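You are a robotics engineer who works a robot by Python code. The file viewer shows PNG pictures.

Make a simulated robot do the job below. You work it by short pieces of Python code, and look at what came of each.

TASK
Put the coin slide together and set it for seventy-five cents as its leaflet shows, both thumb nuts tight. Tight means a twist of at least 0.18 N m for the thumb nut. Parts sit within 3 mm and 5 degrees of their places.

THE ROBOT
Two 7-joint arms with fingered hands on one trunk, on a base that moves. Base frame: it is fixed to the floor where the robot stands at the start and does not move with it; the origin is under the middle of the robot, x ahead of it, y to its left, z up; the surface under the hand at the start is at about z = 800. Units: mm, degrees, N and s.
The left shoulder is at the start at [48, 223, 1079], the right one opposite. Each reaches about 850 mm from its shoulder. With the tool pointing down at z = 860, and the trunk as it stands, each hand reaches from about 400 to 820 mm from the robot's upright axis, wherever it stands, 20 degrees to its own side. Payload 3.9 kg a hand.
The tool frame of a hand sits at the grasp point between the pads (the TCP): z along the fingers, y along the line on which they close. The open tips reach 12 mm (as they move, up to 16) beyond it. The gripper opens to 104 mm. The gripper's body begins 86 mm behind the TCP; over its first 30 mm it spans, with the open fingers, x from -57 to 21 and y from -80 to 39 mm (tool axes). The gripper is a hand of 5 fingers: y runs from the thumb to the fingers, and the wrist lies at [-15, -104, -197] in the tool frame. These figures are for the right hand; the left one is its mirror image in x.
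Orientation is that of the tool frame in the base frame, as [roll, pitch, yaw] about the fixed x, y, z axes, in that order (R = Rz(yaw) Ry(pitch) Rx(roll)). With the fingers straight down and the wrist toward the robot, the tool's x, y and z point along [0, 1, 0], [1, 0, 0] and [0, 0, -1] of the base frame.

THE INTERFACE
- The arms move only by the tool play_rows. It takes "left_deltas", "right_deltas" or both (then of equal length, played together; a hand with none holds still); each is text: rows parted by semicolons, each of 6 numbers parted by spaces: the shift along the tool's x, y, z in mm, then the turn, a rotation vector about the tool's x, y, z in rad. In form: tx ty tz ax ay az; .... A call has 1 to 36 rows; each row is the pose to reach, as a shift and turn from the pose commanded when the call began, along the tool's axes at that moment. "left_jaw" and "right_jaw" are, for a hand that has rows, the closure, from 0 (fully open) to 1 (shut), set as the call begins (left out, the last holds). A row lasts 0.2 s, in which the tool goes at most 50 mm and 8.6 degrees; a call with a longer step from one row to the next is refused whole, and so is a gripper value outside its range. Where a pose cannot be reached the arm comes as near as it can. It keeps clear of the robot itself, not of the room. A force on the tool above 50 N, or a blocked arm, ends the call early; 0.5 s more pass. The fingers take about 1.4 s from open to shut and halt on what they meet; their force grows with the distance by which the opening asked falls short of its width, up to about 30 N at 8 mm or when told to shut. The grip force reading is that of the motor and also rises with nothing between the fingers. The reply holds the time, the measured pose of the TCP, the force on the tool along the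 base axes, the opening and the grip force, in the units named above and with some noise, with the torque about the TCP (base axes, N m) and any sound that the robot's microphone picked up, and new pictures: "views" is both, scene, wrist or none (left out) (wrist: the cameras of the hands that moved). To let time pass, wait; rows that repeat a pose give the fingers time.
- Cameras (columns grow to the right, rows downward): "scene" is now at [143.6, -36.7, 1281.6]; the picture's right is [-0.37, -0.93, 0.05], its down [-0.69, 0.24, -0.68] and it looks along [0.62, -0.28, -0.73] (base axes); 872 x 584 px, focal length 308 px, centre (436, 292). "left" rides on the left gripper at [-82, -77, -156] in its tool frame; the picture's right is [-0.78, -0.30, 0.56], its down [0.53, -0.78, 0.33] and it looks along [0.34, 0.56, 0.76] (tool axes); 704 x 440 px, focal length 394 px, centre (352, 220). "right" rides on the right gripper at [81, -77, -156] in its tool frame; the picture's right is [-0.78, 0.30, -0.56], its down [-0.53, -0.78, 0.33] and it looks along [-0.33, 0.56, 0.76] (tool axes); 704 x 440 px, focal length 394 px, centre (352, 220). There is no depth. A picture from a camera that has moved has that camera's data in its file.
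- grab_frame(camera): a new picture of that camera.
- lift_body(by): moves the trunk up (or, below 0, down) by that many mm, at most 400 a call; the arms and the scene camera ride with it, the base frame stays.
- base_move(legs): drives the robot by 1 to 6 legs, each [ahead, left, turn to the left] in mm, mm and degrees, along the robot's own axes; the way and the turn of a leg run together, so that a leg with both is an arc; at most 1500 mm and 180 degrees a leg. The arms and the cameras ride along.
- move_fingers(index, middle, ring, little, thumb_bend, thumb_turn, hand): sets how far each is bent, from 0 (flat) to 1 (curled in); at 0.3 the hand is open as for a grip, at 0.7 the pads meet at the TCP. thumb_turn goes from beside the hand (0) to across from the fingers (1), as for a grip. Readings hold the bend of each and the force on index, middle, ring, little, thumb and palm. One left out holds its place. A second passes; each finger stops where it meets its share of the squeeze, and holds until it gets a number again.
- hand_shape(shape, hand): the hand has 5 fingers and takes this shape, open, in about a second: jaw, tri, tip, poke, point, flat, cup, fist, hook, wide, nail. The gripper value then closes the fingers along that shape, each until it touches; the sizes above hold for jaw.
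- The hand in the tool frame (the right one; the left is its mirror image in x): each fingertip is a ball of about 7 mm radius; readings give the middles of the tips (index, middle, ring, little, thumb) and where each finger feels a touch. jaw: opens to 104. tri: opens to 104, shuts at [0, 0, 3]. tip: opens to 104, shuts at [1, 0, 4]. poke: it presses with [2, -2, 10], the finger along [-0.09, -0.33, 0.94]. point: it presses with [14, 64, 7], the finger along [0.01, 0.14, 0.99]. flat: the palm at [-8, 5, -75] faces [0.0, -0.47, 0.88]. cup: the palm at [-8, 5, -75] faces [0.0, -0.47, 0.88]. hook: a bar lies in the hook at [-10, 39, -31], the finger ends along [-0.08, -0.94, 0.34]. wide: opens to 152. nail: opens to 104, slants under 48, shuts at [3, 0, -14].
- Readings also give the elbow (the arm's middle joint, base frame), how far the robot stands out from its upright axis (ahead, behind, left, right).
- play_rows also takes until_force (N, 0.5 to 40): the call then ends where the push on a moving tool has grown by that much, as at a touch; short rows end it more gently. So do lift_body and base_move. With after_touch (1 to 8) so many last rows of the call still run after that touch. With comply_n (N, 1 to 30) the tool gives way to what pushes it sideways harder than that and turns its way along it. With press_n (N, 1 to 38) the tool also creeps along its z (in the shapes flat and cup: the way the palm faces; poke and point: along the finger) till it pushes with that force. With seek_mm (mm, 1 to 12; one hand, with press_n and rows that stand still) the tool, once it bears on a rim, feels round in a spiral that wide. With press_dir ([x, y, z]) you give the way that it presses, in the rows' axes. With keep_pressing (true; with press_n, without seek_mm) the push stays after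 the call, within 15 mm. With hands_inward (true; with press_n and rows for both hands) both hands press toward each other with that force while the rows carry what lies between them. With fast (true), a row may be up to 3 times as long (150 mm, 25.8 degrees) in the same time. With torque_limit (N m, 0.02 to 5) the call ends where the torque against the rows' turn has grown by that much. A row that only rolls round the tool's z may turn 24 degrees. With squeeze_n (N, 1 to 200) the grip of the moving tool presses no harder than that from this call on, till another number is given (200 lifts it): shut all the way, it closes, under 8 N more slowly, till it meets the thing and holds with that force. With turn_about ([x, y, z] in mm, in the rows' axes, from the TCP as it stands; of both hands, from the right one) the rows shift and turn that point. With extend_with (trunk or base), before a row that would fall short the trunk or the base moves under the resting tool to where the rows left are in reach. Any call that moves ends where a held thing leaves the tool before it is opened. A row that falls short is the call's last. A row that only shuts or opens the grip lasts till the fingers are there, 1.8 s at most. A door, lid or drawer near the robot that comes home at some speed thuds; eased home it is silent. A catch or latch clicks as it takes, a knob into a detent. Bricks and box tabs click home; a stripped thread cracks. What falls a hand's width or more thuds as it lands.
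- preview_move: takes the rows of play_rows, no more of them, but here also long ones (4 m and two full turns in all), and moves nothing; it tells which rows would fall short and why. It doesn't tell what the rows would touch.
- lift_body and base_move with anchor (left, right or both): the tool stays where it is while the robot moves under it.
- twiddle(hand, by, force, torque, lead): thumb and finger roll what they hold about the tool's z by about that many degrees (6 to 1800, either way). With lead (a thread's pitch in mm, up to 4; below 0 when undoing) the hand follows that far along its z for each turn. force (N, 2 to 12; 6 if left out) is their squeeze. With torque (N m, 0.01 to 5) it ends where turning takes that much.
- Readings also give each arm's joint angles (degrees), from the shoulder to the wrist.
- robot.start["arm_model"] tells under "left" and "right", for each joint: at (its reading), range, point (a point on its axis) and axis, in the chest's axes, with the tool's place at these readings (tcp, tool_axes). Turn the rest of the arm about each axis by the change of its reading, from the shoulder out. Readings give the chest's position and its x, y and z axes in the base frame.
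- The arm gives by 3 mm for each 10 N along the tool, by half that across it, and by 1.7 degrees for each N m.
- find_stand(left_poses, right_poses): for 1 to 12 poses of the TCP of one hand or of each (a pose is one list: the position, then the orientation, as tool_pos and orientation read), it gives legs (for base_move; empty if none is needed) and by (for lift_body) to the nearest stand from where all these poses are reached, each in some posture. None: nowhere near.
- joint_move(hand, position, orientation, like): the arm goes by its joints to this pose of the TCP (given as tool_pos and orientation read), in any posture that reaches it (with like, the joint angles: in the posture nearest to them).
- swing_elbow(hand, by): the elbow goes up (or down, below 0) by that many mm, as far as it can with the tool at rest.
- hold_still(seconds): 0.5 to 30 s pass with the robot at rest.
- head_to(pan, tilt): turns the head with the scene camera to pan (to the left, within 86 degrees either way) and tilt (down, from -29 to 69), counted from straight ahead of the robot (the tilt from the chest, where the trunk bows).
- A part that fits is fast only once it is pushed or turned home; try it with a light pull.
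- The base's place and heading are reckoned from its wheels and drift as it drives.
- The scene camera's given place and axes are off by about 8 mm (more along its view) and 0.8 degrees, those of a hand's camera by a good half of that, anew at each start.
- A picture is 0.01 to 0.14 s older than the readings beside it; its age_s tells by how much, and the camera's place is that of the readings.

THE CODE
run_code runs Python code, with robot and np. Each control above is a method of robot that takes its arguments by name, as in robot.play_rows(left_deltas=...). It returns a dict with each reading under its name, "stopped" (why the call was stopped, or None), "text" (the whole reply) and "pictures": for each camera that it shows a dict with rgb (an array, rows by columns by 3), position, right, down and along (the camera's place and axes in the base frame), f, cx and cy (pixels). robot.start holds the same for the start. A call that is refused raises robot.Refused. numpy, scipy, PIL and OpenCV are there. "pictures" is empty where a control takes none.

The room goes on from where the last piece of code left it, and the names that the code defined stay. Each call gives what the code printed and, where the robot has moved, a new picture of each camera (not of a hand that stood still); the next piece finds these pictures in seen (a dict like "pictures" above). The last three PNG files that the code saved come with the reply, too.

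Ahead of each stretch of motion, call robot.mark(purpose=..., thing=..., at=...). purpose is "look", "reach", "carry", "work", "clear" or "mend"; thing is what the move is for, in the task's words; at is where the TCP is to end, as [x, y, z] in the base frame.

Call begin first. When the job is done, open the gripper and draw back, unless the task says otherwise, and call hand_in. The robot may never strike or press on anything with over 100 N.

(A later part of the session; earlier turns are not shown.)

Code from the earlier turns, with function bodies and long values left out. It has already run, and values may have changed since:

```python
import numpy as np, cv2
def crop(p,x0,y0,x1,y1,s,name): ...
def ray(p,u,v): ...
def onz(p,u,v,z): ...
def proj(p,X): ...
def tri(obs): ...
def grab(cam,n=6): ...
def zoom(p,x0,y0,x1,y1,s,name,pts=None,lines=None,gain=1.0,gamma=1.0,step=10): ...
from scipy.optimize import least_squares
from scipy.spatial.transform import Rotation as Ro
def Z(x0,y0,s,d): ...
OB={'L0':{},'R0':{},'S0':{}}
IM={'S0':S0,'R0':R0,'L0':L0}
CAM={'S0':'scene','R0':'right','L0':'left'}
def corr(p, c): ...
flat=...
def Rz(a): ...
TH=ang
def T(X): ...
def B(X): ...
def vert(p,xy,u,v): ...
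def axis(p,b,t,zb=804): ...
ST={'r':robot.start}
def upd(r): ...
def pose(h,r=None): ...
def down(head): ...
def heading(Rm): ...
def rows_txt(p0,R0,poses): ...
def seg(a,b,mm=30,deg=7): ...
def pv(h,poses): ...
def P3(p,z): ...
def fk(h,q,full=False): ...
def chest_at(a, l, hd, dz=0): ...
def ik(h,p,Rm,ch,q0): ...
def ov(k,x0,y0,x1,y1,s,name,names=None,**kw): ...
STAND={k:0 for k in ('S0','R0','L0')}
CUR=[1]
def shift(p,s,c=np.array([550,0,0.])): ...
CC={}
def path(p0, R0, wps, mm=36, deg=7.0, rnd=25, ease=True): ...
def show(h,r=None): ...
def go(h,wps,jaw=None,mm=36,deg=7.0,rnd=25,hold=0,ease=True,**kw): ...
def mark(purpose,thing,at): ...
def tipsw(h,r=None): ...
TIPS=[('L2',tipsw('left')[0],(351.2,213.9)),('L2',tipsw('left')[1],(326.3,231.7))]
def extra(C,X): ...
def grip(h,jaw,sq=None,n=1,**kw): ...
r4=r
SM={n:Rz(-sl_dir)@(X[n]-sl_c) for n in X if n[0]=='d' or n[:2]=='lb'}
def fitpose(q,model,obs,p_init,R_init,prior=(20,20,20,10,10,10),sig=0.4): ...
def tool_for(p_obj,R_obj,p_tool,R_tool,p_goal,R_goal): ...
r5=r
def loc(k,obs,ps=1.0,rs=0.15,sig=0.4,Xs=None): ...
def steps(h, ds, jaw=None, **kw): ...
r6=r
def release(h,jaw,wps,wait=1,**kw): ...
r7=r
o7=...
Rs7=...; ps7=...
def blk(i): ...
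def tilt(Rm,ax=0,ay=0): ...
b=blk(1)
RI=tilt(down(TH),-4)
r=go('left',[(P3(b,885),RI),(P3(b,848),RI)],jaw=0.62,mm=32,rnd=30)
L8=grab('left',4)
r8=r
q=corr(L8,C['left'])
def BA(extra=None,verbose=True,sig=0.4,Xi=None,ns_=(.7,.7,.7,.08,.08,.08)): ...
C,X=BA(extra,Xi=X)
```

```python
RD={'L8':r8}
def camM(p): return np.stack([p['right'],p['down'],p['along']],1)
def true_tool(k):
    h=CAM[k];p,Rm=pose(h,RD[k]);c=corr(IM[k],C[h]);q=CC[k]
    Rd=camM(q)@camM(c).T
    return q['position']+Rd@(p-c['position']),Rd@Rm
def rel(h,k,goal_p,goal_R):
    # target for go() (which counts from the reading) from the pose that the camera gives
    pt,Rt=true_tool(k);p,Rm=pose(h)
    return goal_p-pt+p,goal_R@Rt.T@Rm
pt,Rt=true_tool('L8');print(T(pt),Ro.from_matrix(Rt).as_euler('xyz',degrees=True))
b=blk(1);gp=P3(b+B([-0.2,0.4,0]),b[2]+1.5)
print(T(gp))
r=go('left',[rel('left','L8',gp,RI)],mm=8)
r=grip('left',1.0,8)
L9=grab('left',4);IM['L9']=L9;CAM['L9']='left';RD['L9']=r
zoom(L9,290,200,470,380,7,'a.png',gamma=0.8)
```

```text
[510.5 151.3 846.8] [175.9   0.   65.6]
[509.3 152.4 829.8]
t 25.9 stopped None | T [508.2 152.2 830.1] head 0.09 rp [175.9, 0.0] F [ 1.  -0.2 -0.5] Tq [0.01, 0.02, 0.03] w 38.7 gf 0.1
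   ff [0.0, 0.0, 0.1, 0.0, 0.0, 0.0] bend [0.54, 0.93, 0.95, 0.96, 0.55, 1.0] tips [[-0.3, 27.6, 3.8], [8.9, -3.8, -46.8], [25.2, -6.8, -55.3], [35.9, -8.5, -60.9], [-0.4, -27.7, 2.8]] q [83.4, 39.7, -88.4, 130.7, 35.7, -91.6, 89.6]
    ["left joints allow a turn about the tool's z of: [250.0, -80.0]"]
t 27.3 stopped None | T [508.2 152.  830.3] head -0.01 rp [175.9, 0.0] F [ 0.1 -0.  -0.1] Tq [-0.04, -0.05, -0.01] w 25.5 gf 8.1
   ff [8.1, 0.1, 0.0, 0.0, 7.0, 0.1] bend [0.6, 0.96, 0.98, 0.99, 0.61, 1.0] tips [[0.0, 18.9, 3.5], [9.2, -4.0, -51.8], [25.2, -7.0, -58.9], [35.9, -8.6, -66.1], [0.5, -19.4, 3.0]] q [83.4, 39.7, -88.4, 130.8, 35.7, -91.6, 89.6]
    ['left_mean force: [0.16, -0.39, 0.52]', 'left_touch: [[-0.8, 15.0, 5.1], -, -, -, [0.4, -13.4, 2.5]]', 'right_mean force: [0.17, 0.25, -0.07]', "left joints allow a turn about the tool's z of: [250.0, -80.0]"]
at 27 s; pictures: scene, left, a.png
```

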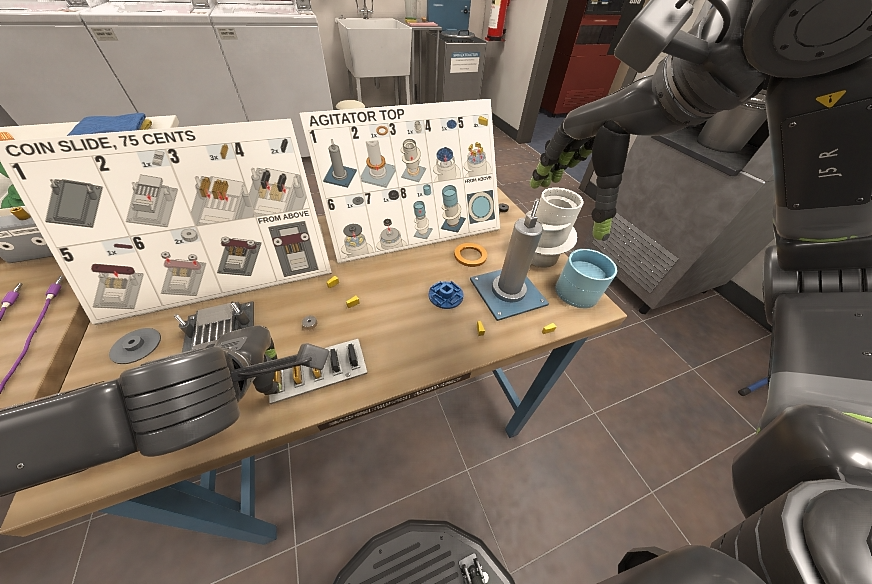

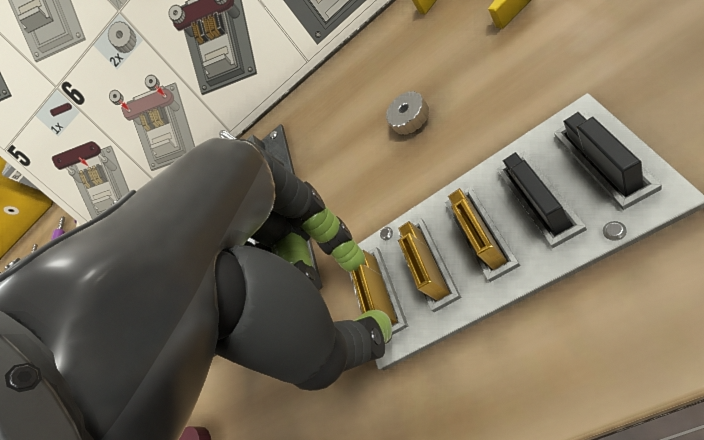

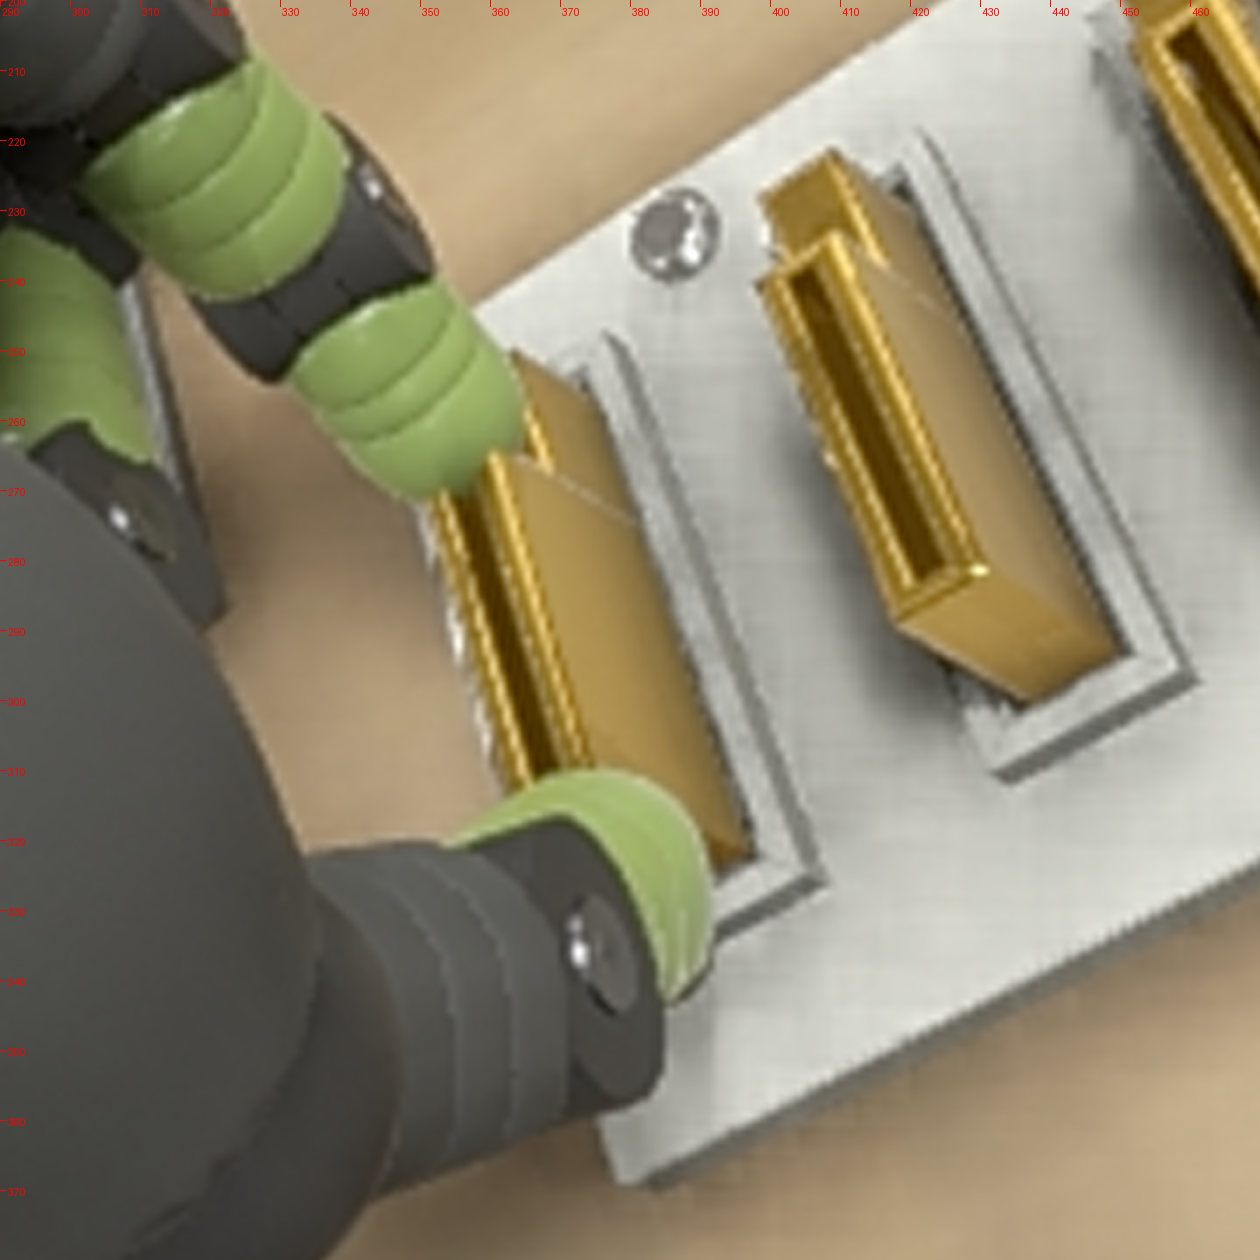

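```python
o9=Z(290,200,7,dict(hs1=(672,233),b2FL=(758,285),b2FR=(838,232),b2NL=(893,620),b2NR=(988,568),t2FL=(757,193),t2FR=(834,148),hNL=(620,1184)))
loc('L9',o9);pt9,Rt9=true_tool('L9');print(T(pt9))
ps7,Rs7=fitpose(CC['L7'],SM,{k:v for k,v in o7.items() if k!='dsNL'},B([625.5,247,825]),Rz(TH),prior=(20,20,20,.3,.3,10));SL=(ps7,Rs7)
def slot(i,x=10.0): return SL[0]+SL[1]@np.array([x,(3-i)*10.8,0])
s1=slot(1,4);print(T(s1))
p0,R0_=pose('left')
tg=P3(s1+B([-0.5,0.4,0]),857)
mark('carry','brass insert 1',P3(tg,845))
r=go('left',[(P3(p0,875),RI),(P3(tg,885),RI),(tg,RI)],mm=28,rnd=24)
def snap(k,h='left',n=4):
    IM[k]=grab(h,n);CAM[k]=h;RD[k]=ST['r'];return IM[k]
snap('L10')
zoom(IM['L10'],300,200,480,380,7,'a.png',gamma=0.8)
```

```text
loc L9 [0.42, -0.47, -1.19, -0.02, 0.01, 0.07] rms 0.37 {}
[507.6 151.1 831.1]
fit [624.8 247.  827.4] rpy(T) [-0.05, -0.11, -0.21] rms 0.4 {}
[628.9 268.6 827.4]
t 29.8 stopped None | T [629.8 271.2 856.9] head -0.03 rp [176.2, -0.2] F [ 0.4  0.8 -0.7] Tq [-0.0, -0.01, 0.02] w 25.1 gf 8.1
   ff [7.1, 0.1, 0.0, 0.0, 7.0, 0.1] bend [0.6, 1.0, 1.0, 1.0, 0.61, 1.0] tips [[0.0, 18.9, 3.5], [7.6, -2.3, -59.0], [24.8, -4.9, -65.3], [37.4, -5.3, -70.2], [0.5, -19.4, 3.0]] q [87.1, 52.9, -82.8, 109.8, 48.1, -69.7, 62.6]
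    ['left_touch: [[0.2, 15.2, 3.8], -, -, -, [0.1, -13.2, 3.2]]', "left joints allow a turn about the tool's z of: [200.0, -130.0]"]
at 30 s; pictures: scene, left, a.png
```

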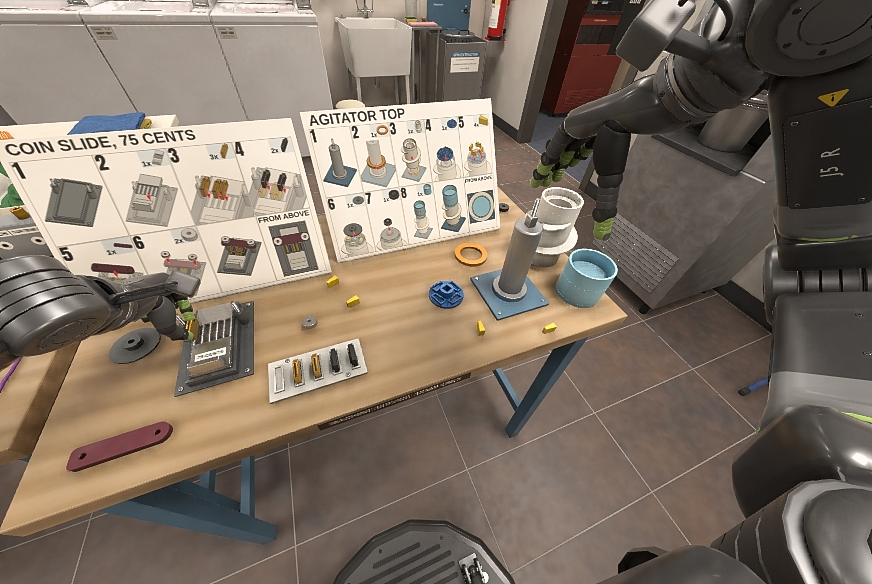

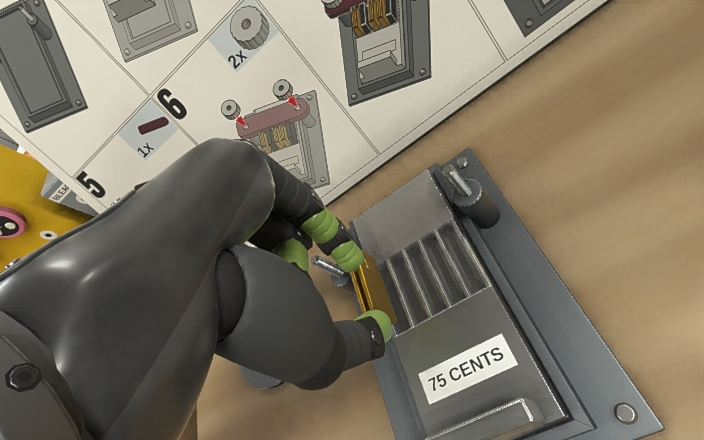

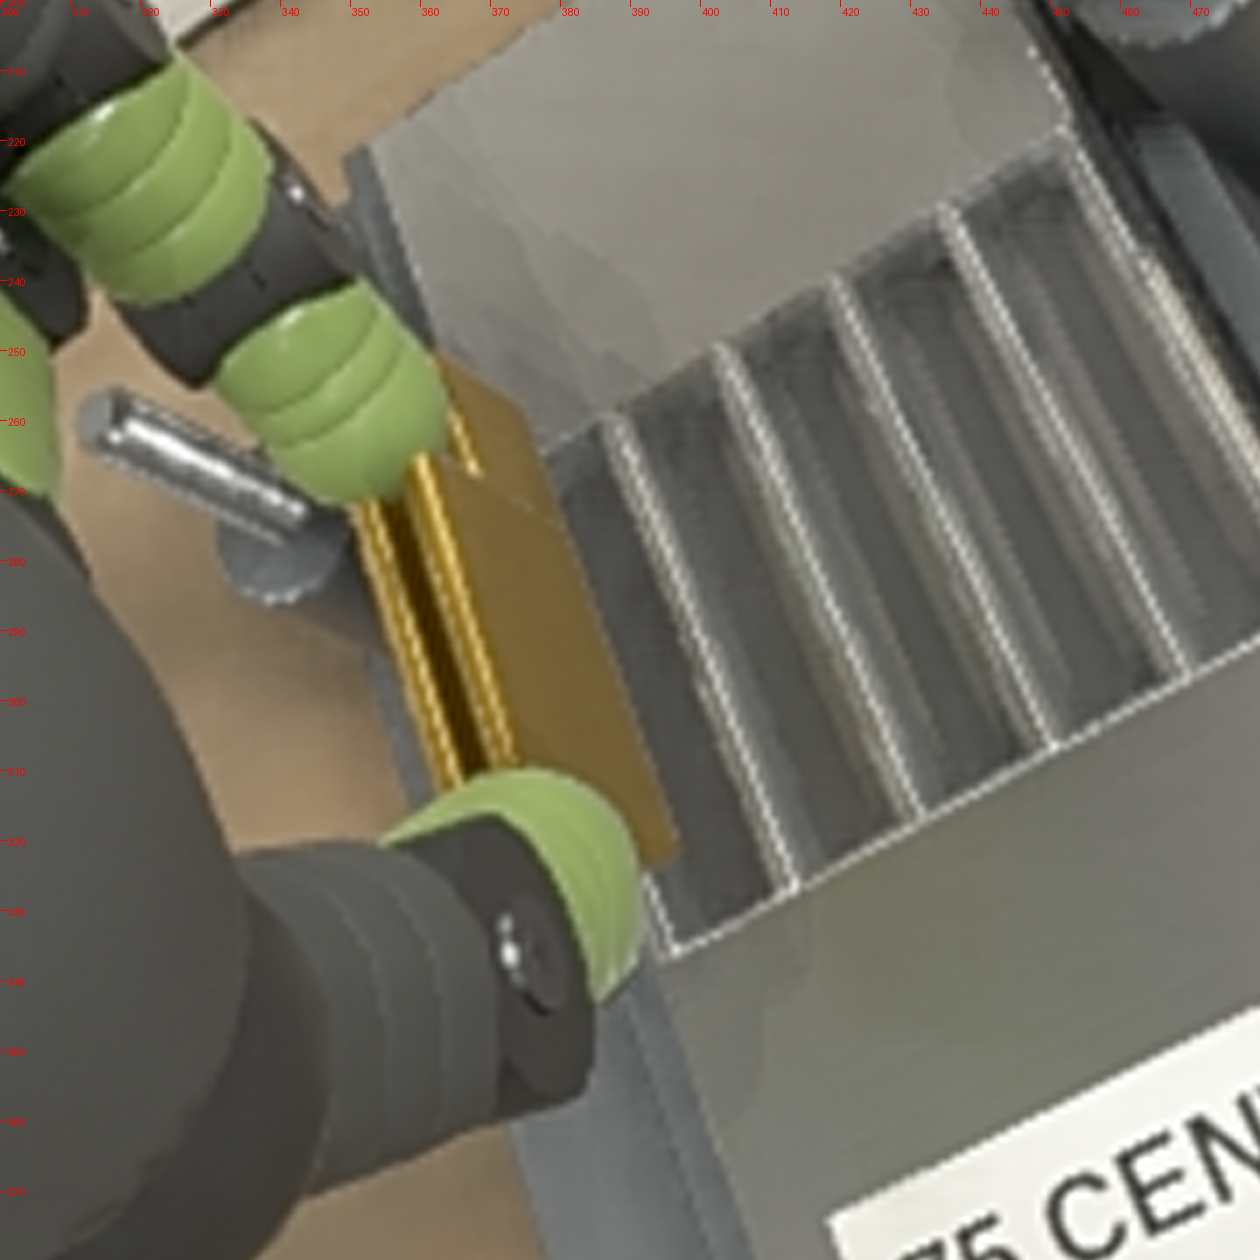

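```python
W2=3.25
INS=dict(bFR=(7.8,-W2,22),bFL=(7.8,W2,22),bNR=(-19.8,-W2,22),bNL=(-19.8,W2,22),sR=(7.8,-W2,13.5),tFR=(19.8,-W2,13.5),tFL=(19.8,W2,13.5),oFR=(19.8,-W2,0),oNR=(-19.8,-W2,0),oSR=(7.8,-W2,0))
INS={k:np.array(v,float) for k,v in INS.items()}
oi=Z(300,200,7,dict(bFR=(428,453),sR=(480,474),tFR=(438,352),oFR=(522,410),oNR=(681,853),oSR=(561,525)))
pi9,Ri9=fitpose(CC['L9'],INS,oi,P3(blk(1)+B([6,0,0]),806.3),Rz(TH),prior=(3,3,.3,.5,.5,2))
def carry_obj(k0,k1,p,Rm):
    Rd=camM(CC[k1])@camM(CC[k0]).T
    return CC[k1]['position']+Rd@(p-CC[k0]['position']),Rd@Rm
zoom(IM['L10'],400,130,680,440,4,'a.png',gamma=0.8)
```

```text
fit [516.7 152.8 806.1] rpy(T) [0.97, -0.65, -0.49] rms 0.85 {'bFR': [-1.7, -1.4], 'oSR': [1.2, 1.0]}
at 30 s; pictures: a.png
```

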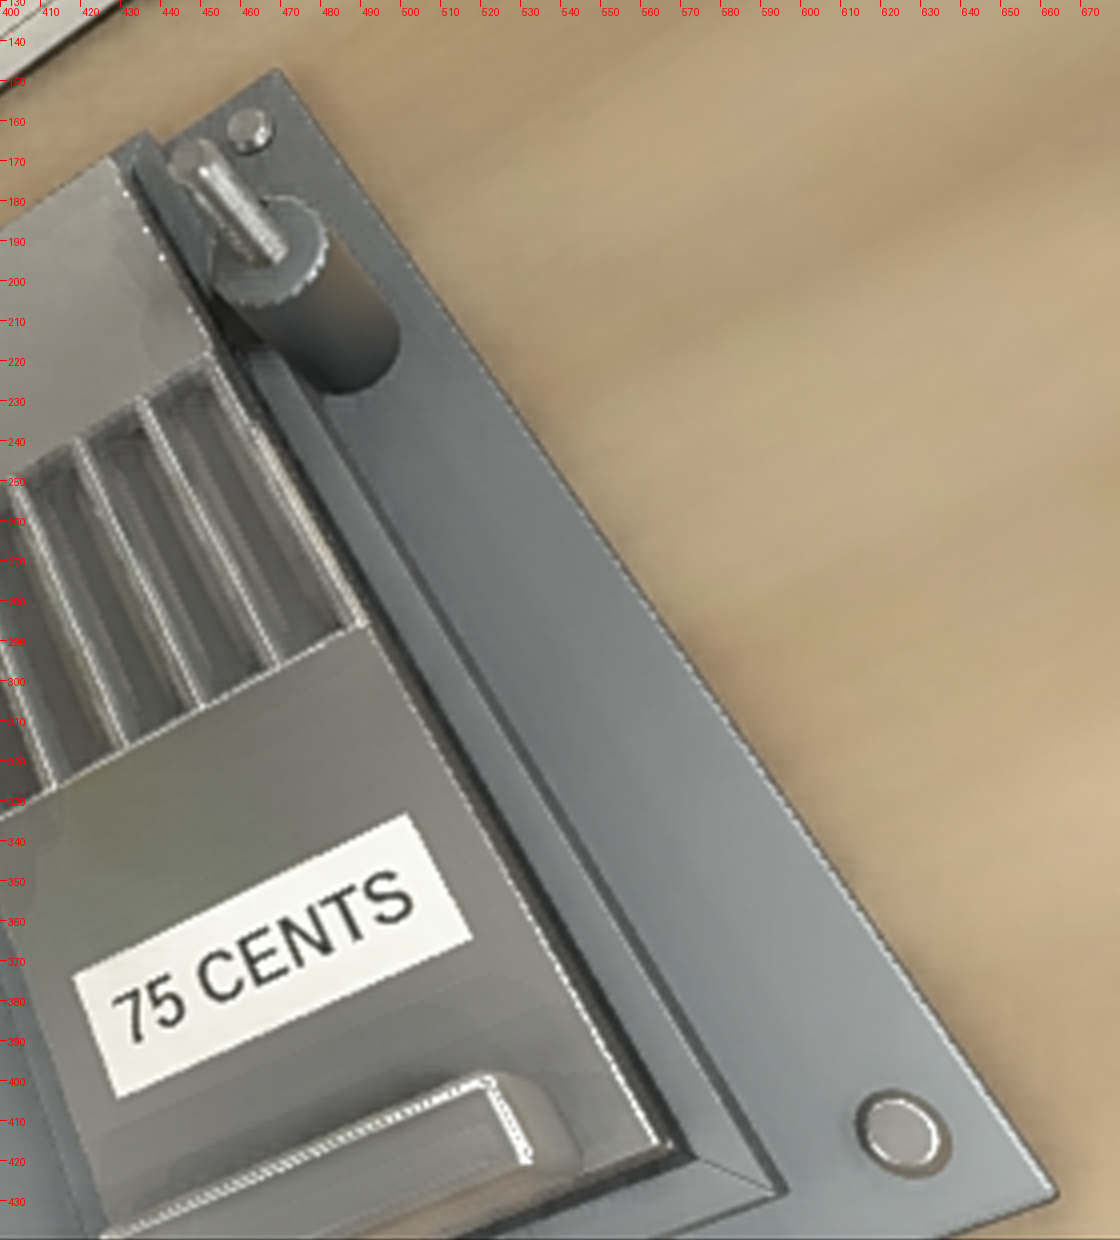

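```python
def onl(q,u,v,l):
    o,d=ray(q,u,v);o=T(o);d=T(d);return o+d*(l-o[1])/d[1]
for n,uv in oi.items(): print(n,onl(CC['L9'],*uv,148.8),onl(CC['L9'],*uv,149.5))
OB['L10']=Z(400,130,4,dict(sFR=(248,129),sNR=(901,1130),pFR=(277,68),pNR=(1058,1194),rFR=(146,130),rNR=(777,1194),iNR=(695,1156),stR=(193,161),poR=(268,251),
  Slb1=(72,976),Slb2=(407,813),Slb3=(474,938),Slb4=(118,1099),SdNR=(660,1146),SdFR=(109,157)))
OB['L10'].update(Z(300,200,7,dict(stL=(102,418),SdFL=(367,148),N12=(795,888),N23=(926,819),N34=(1056,748),N45=(1191,676),F12=(608,414),F23=(718,344),F34=(831,274),F45=(943,202),N01=(673,957))))
OB['L7'].update({'S'+k:v for k,v in o7.items() if k[:2]=='lb' or k in('dNL','dNR')})
OB['L7'].update(Z(305,265,7,dict(N45=(738,326),N34=(755,449),N23=(775,573),N12=(795,703),F45=(353,416),F34=(360,527),F23=(370,646))))
flat.append(['Slb1','Slb2','Slb3','Slb4','SdNR','SdFR','SdNL','SdFL','N01','N12','N23','N34','N45','F12','F23','F34','F45'])
OB['L9']=o9
C,X=BA(extra,Xi=X);print(extra(C,X))
for n in X:
    if n[0] in 'SNF' or n[:2] in ('st','po'): print(n,T(X[n]),end='; ')
print()
for n,uv in oi.items(): print(n,onl(CC['L9'],*uv,T(X['b1FR'])[1]))
print(T(blk(1)),T(true_tool('L10')[0]),T(true_tool('L9')[0]))
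```

```text
bFR [523.5 148.8 827.3] [524.5 149.5 825.9]
sR [524.4 148.8 820. ] [525.4 149.5 818.5]
tFR [535.8 148.8 820.1] [536.8 149.5 818.6]
oFR [534.9 148.8 808.5] [536.  149.5 806.9]
oNR [495.9 148.8 808.2] [496.6 149.5 806.6]
oSR [523.7 148.8 808.8] [524.7 149.5 807.2]
scene [-2.22, 1.01, 2.16, -0.32, -0.34, -0.13]
right [-0.51, -1.24, 2.89, 0.05, 0.06, 0.28]
left [-3.98, 1.79, -1.64, 0.31, 0.07, -0.15]
{0: [-1.64, -0.13, -0.03]}
L0 rms 0.27 [0.77, 0.83, -1.25, -0.03, -0.0, -0.02] [-2.7 -1.9  0.2] {'b1NL': [1.3, 0.3]}
R0 rms 0.3 [-0.57, -0.24, 1.09, -0.03, -0.01, 0.04] [-1.1 -0.3 -1.1] {'iNR': [0.8, 1.2]}
S0 rms 0.29 [-0.33, -0.04, 0.27, 0.01, -0.03, -0.02] [-1.4 -0.3 -0.2] {}
S1 rms 0.29 [-0.36, 0.37, 0.32, -0.02, 0.03, 0.02] [ 0.1  0.3 -0.5] {}
R1 rms 0.33 [0.42, -0.17, -0.03, 0.03, 0.01, -0.03] [ 0.2 -0.2  0.3] {}
L1 rms 0.45 [-0.02, 0.12, -0.84, -0.05, -0.01, -0.06] [-0.5 -0.2  0.6] {}
L2 rms 0.15 [-0.47, 0.19, 0.56, 0.03, 0.02, -0.0] [ 0.4  0.6 -0.2] {}
L4 rms 0.35 [0.24, 0.22, 0.72, -0.01, -0.05, -0.08] [ 0.2 -0.2 -0.8] {}
L5 rms 0.18 [0.52, 0.44, 2.21, 0.01, 0.02, 0.04] [ 0.5 -0.8 -2.1] {}
L6 rms 0.29 [-0.56, 0.25, 0.16, -0.0, -0.02, 0.02] [ 0.6 -0.1  0.1] {}
L7 rms 0.55 [-1.11, 0.85, -0.12, -0.08, -0.06, 0.08] [1.1 0.7 0.4] {'rNL': [0.3, -1.3], 'stR': [1.8, -0.1], 'poL': [0.6, -2.2]}
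L8 rms 0.3 [-0.05, -0.83, 0.14, 0.16, 0.06, 0.02] [ 0.7 -0.4  0.3] {}
L10 rms 1.74 [0.54, -1.67, -1.42, 0.08, 0.04, -0.02] [ 0.3 -1.8  1.4] {'sNR': [-2.2, -0.6], 'pNR': [-2.1, -1.3], 'rNR': [-1.3, -1.6], 'iNR': [-0.9, -1.3], 'Slb1': [-2.5, -0.2], 'Slb2': [-3.7, -0.5], 'Slb3': [-4.1, -0.3], 'Slb4': [-2.2, -0.6], 'SdNR': [-5.9, -0.0], 'N12': [-3.0, 0.2], 'N23': [-2.6, 0.3], 'N34': [-2.8, 0.3], 'N45': [-3.9, 0.2], 'F23': [-2.5, 0.5], 'F34': [-2.6, 0.5], 'F45': [-2.6, 0.4]}
L9 rms 0.27 [0.47, -0.18, -0.66, 0.01, 0.03, 0.01] [-0.4 -0.7  0.3] {}
[-0.6  1.1  0.5  0.7 -2.2 -1. ]
F12 [656.1 262.3 826.6]; F23 [656.7 252.7 826.6]; F34 [656.7 241.7 826.6]; F45 [656.9 231.1 826.6]; N01 [613.  272.7 826.6]; N12 [614.  263.4 826.6]; N23 [613.7 252.  826.6]; N34 [613.8 241.2 826.6]; N45 [614.1 230.8 826.6]; SdFL [694.8 275.5 826.6]; SdFR [694.8 217.7 826.6]; SdNL [555.6 275.5 826.6]; SdNR [555.2 219.4 826.6]; Slb1 [592.4 269.6 826.6]; Slb2 [592.6 225.3 826.6]; Slb3 [578.3 225.3 826.6]; Slb4 [578.1 269.2 826.6]; poL [659.3 289.9 834.4]; poR [659.8 204.8 834.4]; stL [659.6 289.  859.1]; stR [659.6 204.7 859.1]; 
bFR [523.5 148.4 826.9]
sR [524.4 148.4 819.6]
tFR [535.8 148.4 819.7]
oFR [534.9 148.4 808.1]
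oNR [496.  148.4 807.9]
oSR [523.8 148.4 808.5]
[509.6 151.7 828. ] [630.2 269.2 858.2] [507.8 151.2 830.5]
at 30 s; pictures: none, as the robot has not moved
```

```python
for it in range(2): C,X=BA(extra,Xi=X,verbose=(it==1))
print(extra(C,X))
for n in X:
    if n[0] in 'SNF' or n[:2] in ('st','po'): print(n,T(X[n]),end='; ')
print()
for n,uv in oi.items(): print(n,onl(CC['L9'],*uv,T(X['b1FR'])[1]))
print(T(blk(1)),T(true_tool('L10')[0]),T(true_tool('L9')[0]))
```

```text
scene [-2.68, 1.78, 1.13, -0.17, -0.35, -0.24]
right [0.92, -1.04, 3.61, 0.19, -0.1, 0.25]
left [-4.07, 1.64, -2.59, 0.24, 0.02, -0.27]
{0: [-2.69, 0.36, 0.01]}
L0 rms 0.26 [0.19, 0.38, -0.91, -0.03, 0.01, -0.02] [-3.3 -1.4  0.5] {'b1NL': [1.3, 0.2]}
R0 rms 0.27 [-0.31, -0.13, 0.49, -0.01, 0.01, 0.05] [-2.3 -0.6 -0.5] {}
S0 rms 0.28 [-0.24, -0.25, 0.37, 0.02, -0.01, -0.02] [-2.1 -0.6 -0.1] {}
S1 rms 0.28 [0.19, 0.29, -0.36, -0.02, 0.01, 0.01] [-0.5 -0.   0.1] {}
R1 rms 0.33 [0.36, 0.07, -0.37, 0.02, -0.02, -0.04] [-0.2 -0.2  0.5] {}
L1 rms 0.45 [-0.31, 0.16, -0.81, -0.07, -0.04, -0.05] [-0.5  0.1  0.7] {}
L2 rms 0.16 [-0.56, -0.06, 0.84, 0.03, -0.01, 0.01] [ 0.7  0.6 -0.3] {}
L4 rms 0.33 [0.85, 0.01, 0.47, -0.0, -0.02, -0.09] [-0.5  0.  -0.8] {}
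L5 rms 0.14 [1.11, 0.11, 1.87, 0.02, 0.04, 0.06] [-0.2 -0.7 -2.1] {}
L6 rms 0.23 [0.01, -0.08, -0.17, 0.0, 0.0, 0.03] [-0.1  0.   0.2] {}
L7 rms 0.42 [-0.4, 1.11, 0.21, -0.01, -0.02, 0.0] [ 0.8  0.9 -0.3] {'stL': [-0.1, 1.7], 'poL': [-0.3, -1.6]}
L8 rms 0.3 [-0.3, -0.66, 0.12, 0.11, 0.03, 0.03] [ 0.6 -0.1  0.3] {}
L10 rms 0.26 [-0.29, -1.13, -0.56, 0.01, 0.03, -0.0] [ 0.6 -0.6  1. ] {}
L9 rms 0.27 [0.2, 0.1, -0.7, -0.02, 0.0, 0.02] [-0.6 -0.3  0.3] {}
[-0.   0.9  1.1  0.4 -1.7 -1.3]
F12 [656.  263.9 826.2]; F23 [656.1 252.8 826.2]; F34 [656.1 241.8 826.2]; F45 [656.1 231.2 826.2]; N01 [612.9 274.4 826.2]; N12 [613.2 263.5 826.2]; N23 [613.2 252.4 826.2]; N34 [613.3 241.6 826.2]; N45 [613.3 230.7 826.2]; SdFL [694.3 276.8 826.2]; SdFR [694.7 219.1 826.2]; SdNL [554.5 275.7 826.2]; SdNR [554.3 218.7 826.2]; Slb1 [591.5 269.6 826.2]; Slb2 [591.7 225.1 826.2]; Slb3 [577.4 225.  826.2]; Slb4 [577.2 269.3 826.2]; poL [658.3 290.6 835.2]; poR [658.9 205.9 835.2]; stL [658.4 289.8 860.2]; stR [658.7 205.7 860.2]; 
bFR [522.8 148.8 827.7]
sR [523.7 148.8 820.3]
tFR [535.  148.8 820.5]
oFR [534.2 148.8 808.9]
oNR [495.3 148.8 808.4]
oSR [523.1 148.8 809.2]
[508.9 152.1 828.7] [630.4 270.6 857.9] [507.6 151.7 830.6]
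at 30 s; pictures: none, as the robot has not moved
```

```python
r=steps('left',[(-2,-1.3,-2),(-3.0,-2.0,-4.5),(-3.0,-2.0,-6)])
snap('L11')
def track(k_new,k_ref,names,half=7,search=7):
    # find features of k_ref in k_new by warping k_ref's patch over the feature's horizontal plane
    qn=CC.get(k_new) or corr(IM[k_new],C[CAM[k_new]]);qr=CC[k_ref]
    gn=np.asarray(IM[k_new]['rgb'],np.float32).mean(2);gr=np.asarray(IM[k_ref]['rgb'],np.float32).mean(2)
    out={}
    for n in names:
        uvr=np.array(OB[k_ref][n]);Pw=onz(qr,*uvr,X[n][2]);uv=proj(qn,Pw)
        if not(half+search+2<uv[0]<gn.shape[1]-half-search-2 and half+search+2<uv[1]<gn.shape[0]-half-search-2): continue
        src=np.array([uv+d for d in [(0,0),(5,0),(0,5)]]);dst=np.array([proj(qr,onz(qn,*s,X[n][2])) for s in src])
        A=cv2.getAffineTransform(np.float32(src),np.float32(dst));S=4
        g1=np.arange(-half*S,half*S+1)/S;g2=np.arange(-(half+search)*S,(half+search)*S+1)/S
        xx,yy=np.meshgrid(uv[0]+g1,uv[1]+g1)
        tp=cv2.remap(gr,np.float32(A[0,0]*xx+A[0,1]*yy+A[0,2]-.5),np.float32(A[1,0]*xx+A[1,1]*yy+A[1,2]-.5),cv2.INTER_CUBIC)
        xx,yy=np.meshgrid(uv[0]+g2,uv[1]+g2)
        sr=cv2.remap(gn,np.float32(xx-.5),np.float32(yy-.5),cv2.INTER_CUBIC)
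        m=cv2.matchTemplate(sr,tp,cv2.TM_CCOEFF_NORMED);_,sc,_,lo=cv2.minMaxLoc(m)
        if sc>0.75: out[n]=tuple(uv+np.array(lo)/S-search)
    return out
FS=['sFR','sNR','pFR','pNR','Slb1','Slb2','Slb3','Slb4','SdNR','SdFR','N12','N23','N34','N45','F12','F23','F34','F45','stR']
o=track('L11','L10',FS);print(list(o));loc('L11',o);print(T(true_tool('L11')[0]))
def box(q,c,Rm,hx,hy):
    return proj(q,np.array([c+Rm@np.array([sx*hx,sy*hy,0]) for sx,sy in [(1,1),(1,-1),(-1,-1),(-1,1),(1,1)]]))
zoom(IM['L11'],330,220,450,350,9,'a.png',gamma=0.7,lines=[box(CC['L11'],B([634.7,269.0,826.4]),Rz(TH),21,4.4)])
```

```text
t 30.8 stopped None | T [626.3 267.6 851. ] head -0.03 rp [176.2, -0.2] F [-0.2  0.1 -0.3] Tq [-0.02, -0.01, 0.03] w 25.1 gf 8.1
   ff [7.0, 0.0, 0.1, 0.0, 6.9, 0.0] bend [0.6, 1.0, 1.0, 1.0, 0.61, 1.0] tips [[0.0, 18.9, 3.5], [7.6, -2.3, -59.0], [24.8, -4.9, -65.3], [37.4, -5.3, -70.2], [0.5, -19.4, 3.0]] q [86.4, 52.8, -83.0, 110.4, 47.1, -69.7, 63.5]
    ['left_touch: [[0.5, 14.5, 4.0], -, -, -, [0.0, -13.7, 2.9]]', "left joints allow a turn about the tool's z of: [200.0, -130.0]"]
['sFR', 'sNR', 'pFR', 'pNR', 'Slb1', 'Slb2', 'Slb3', 'Slb4', 'SdNR', 'SdFR', 'N12', 'N23', 'N34', 'N45', 'F12', 'F23', 'F34', 'F45', 'stR']
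loc L11 [0.4, -0.47, 0.51, -0.07, 0.08, -0.04] rms 0.35 {}
[626.6 267.1 850.4]
at 31 s; pictures: scene, left, a.png
```

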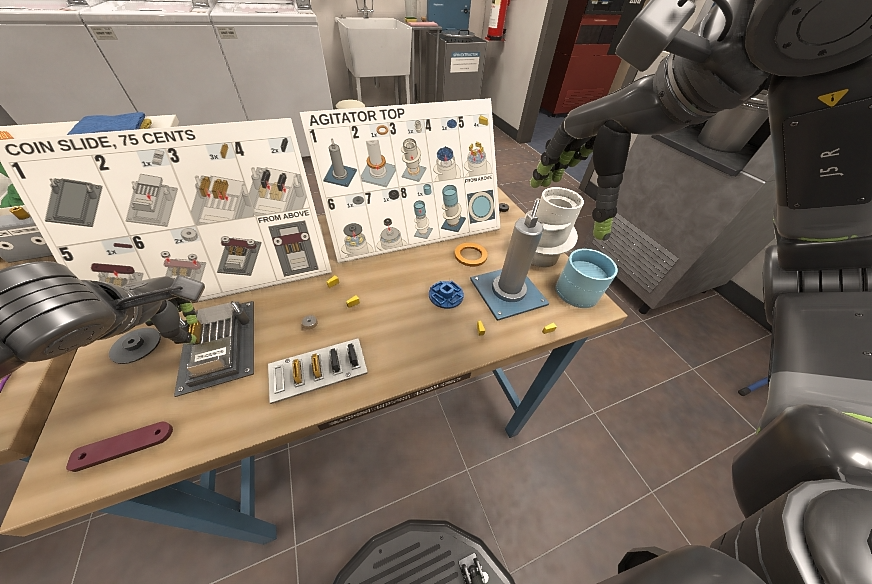

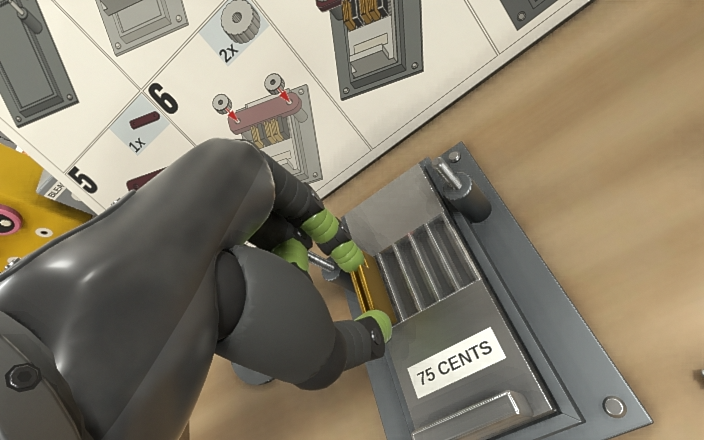

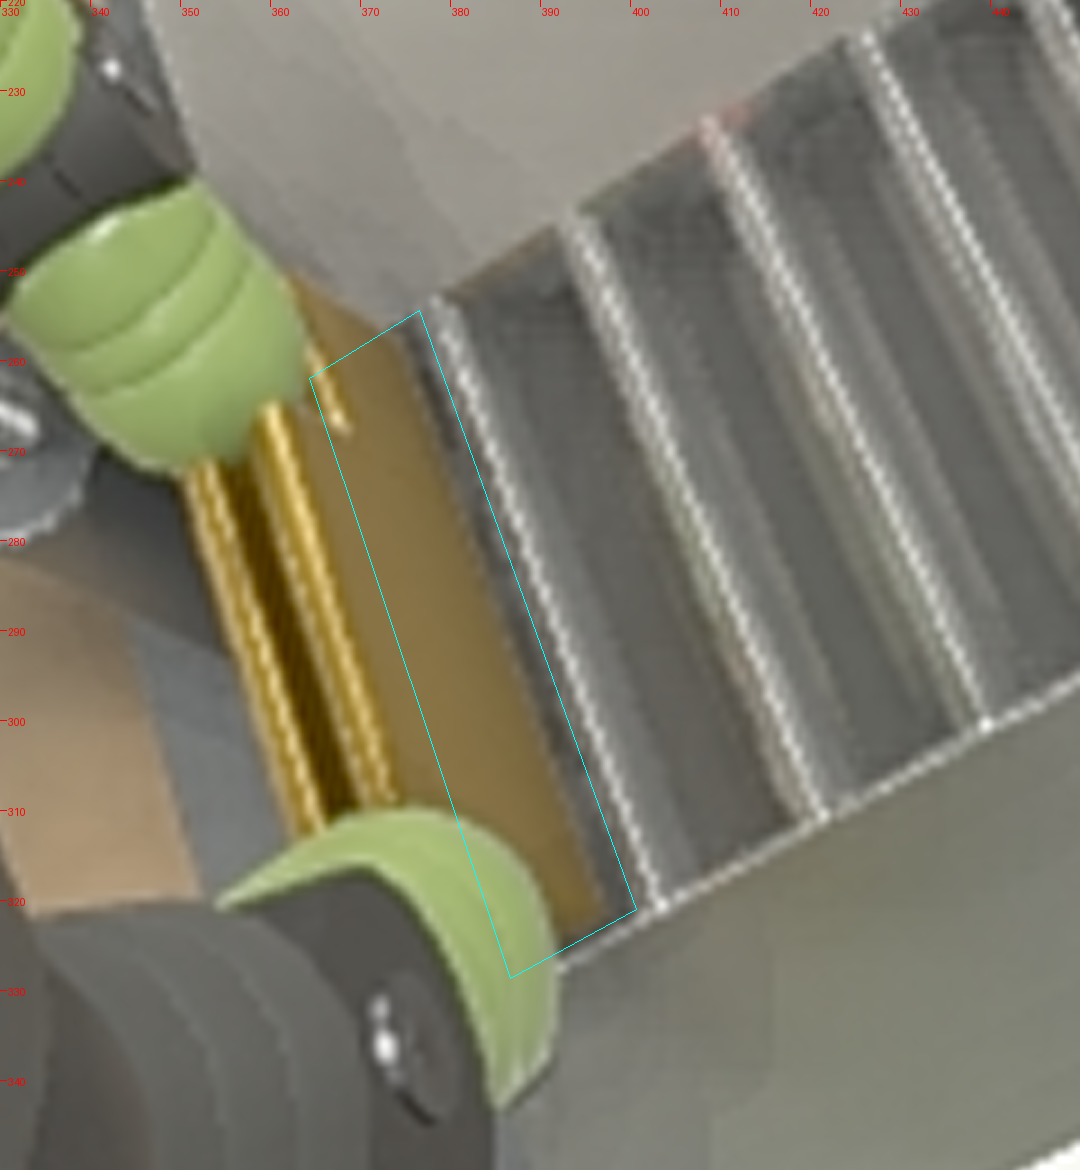

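```python
q=CC['L11']
for n in ('oFR','oNR','oSR'):
    print(n,[T(onz(q,*oi[n],z)) for z in (826.4,828.4,830.4)])
for n in ('F12','N12'): print(n,T(onz(q,*o[n],826.3)))
P9={n:B(onl(CC['L9'],*uv,148.8)) for n,uv in oi.items()}
for n in P9: print(n,T(carry_obj('L9','L11',P9[n],np.eye(3))[0]))
print(T(CC['L11']['position']),T(CC['L9']['position']))
print(Ro.from_matrix(true_tool('L9')[1]).as_euler('xyz',degrees=True).round(2).tolist(),Ro.from_matrix(true_tool('L11')[1]).as_euler('xyz',degrees=True).round(2).tolist())
```

```text
oFR [array([654. , 266.6, 826.4]), array([652.7, 265.8, 828.4]), array([651.4, 264.9, 830.4])]
oNR [array([614.2, 266.5, 826.4]), array([613.4, 265.7, 828.4]), array([612.5, 264.8, 830.4])]
oSR [array([642.9, 266.8, 826.4]), array([641.7, 265.9, 828.4]), array([640.5, 265.1, 830.4])]
F12 [655.8 263.7 826.3]
N12 [613.1 263.2 826.3]
bFR [640.2 264.9 849.2]
sR [641.  264.9 841.9]
tFR [652.4 264.9 842. ]
oFR [651.4 264.9 830.4]
oNR [612.6 264.9 830.2]
oSR [640.3 264.9 830.8]
[ 537.2  189.9 1004.5] [418.5  73.8 982.2]
[175.92, -0.01, 65.59] [176.29, -0.13, 65.64]
at 31 s; pictures: none, as the robot has not moved
```

```python
MT={}
for h in ('left','right'):
    p,Rm=pose(h,robot.start);c=robot.start['pictures'][h]
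    A=camM(c);U,_,Vt=np.linalg.svd(A)
    MT[h]=(Rm.T@(c['position']-p),Rm.T@U@Vt);print(h,MT[h][0])
def tool_of(c,h,cal=True):
    m={'position':MT[h][0],'right':MT[h][1][:,0],'down':MT[h][1][:,1],'along':MT[h][1][:,2]}
    if cal: m=corr(m,C[h])
    Rt=camM(c)@camM(m).T
    return c['position']-Rt@m['position'],Rt
def true_tool(k): return tool_of(CC[k],CAM[k])
RD.update(L4=r4,L5=r5,L6=r6,L7=r7)
for k in ('L4','L5','L6','L7','L8','L9','L10','L11'):
    print(k,'reading',T(pose('left',RD[k])[0]),'grab',T(tool_of(IM[k],'left',False)[0]),'vision',T(true_tool(k)[0]),IM[k]['age_s'])
for i in range(3):
    c=robot.grab_frame(camera='left')['pictures']['left'];print(T(tool_of(c,'left',False)[0]))
print(T(tool_of(seen['left'],'left',False)[0]))
```

```text
left [ -83.1  -76.6 -154.8]
right [  81.4  -75.8 -156.5]
L4 reading [617.8 246.8 878. ] grab [619.4 247.7 879. ] vision [618.9 247.7 878.1] 0.032
L5 reading [620.1 247.1 835.2] grab [621.7 248.5 836.5] vision [621.3 247.8 834.4] 0.025
L6 reading [618.  247.  830.6] grab [619.6 247.8 828.8] vision [619.5 247.8 828.9] 0.045
L7 reading [604.8 234.8 899.9] grab [605.  235.2 900.2] vision [605.8 236.1 899.9] 0.051
L8 reading [509.4 152.1 846.1] grab [507.6 152.3 845. ] vision [508.5 152.  845.4] 0.042
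L9 reading [508.2 152.  830.3] grab [508.4 154.1 829.5] vision [507.8 153.8 829.8] 0.032
L10 reading [629.8 271.2 856.9] grab [627.7 272.5 856. ] vision [628.2 271.9 857. ] 0.04
L11 reading [626.3 267.6 851. ] grab [625.  270.4 852. ] vision [625.2 269.9 851.4] 0.036
[625.  270.4 852. ]
[625.  270.4 852. ]
[625.  270.4 852. ]
[625.  270.4 852. ]
at 31 s; pictures: none, as the robot has not moved
```

```python
ms=[];rs=[]
for k in ('L4','L5','L6','L7','L8','L9','L10','L11'):
    p,Rm=pose('left',RD[k]);ms.append(Rm.T@(IM[k]['position']-p));rs.append(Rm.T@camM(IM[k]))
print(np.mean(ms,0),np.std(ms,0))
U,_,Vt=np.linalg.svd(np.mean(rs,0));MT['left']=(np.array([-82,-77,-156.])*0.5+0.5*np.mean(ms,0),U@Vt)
Fm=np.diag([-1,1,1.]);MT['right']=(np.array([81.3,-76.8,-156.]),MT['right'][1])
mark('carry','brass insert 1',B([627.5,270,843]))
r=steps('left',[(2.2,0.8,-0.5)]+[(2.2,0.8,-z) for z in (2,3.5,5,6.5,8,9.5,11,12.5)],until_force=2.5)
snap('L12');o=track('L12','L10',FS);loc('L12',o);print(T(true_tool('L11')[0]),T(true_tool('L12')[0]))
zoom(IM['L12'],330,220,450,350,9,'a.png',gamma=0.7,lines=[box(CC['L12'],B([634.7,269.0,826.4]),Rz(TH),21,4.4)])
```

```text
[ -81.4  -77.6 -154.9] [0.9 0.6 1.1]
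t 32.9 stopped stopped in row 8 (left hand): the force on the tool changed by as much as was asked; the commanded pose now lies on the row's line, as far along as the tool got | T [627.7 268.5 844.9] head -0.03 rp [176.2, -0.2] F [ 0.2 -0.2  0.7] Tq [0.04, -0.04, -0.01] w 25.4 gf 8.2
   ff [8.0, 0.0, 0.1, 0.1, 7.1, 0.1] bend [0.6, 1.0, 1.0, 1.0, 0.61, 1.0] tips [[0.0, 18.9, 3.5], [7.6, -2.3, -59.0], [24.8, -4.9, -65.3], [37.4, -5.3, -70.2], [0.5, -19.4, 3.0]] q [85.5, 52.7, -83.1, 109.9, 46.3, -69.0, 63.5]
    ['left_touch: [[-0.4, 15.3, 4.4], -, -, -, [-0.9, -13.4, 3.2]]', "left joints allow a turn about the tool's z of: [200.0, -130.0]", "stopped in row 8 (left hand): the force on the tool changed by as much as was asked; the commanded pose now lies on the row's line, as far along as the tool got"]
loc L12 [-0.23, -0.71, -0.42, 0.0, 0.01, -0.04] rms 0.36 {}
[626.1 268.8 851. ] [627.5 269.2 844.4]
at 33 s; pictures: scene, left, a.png
```

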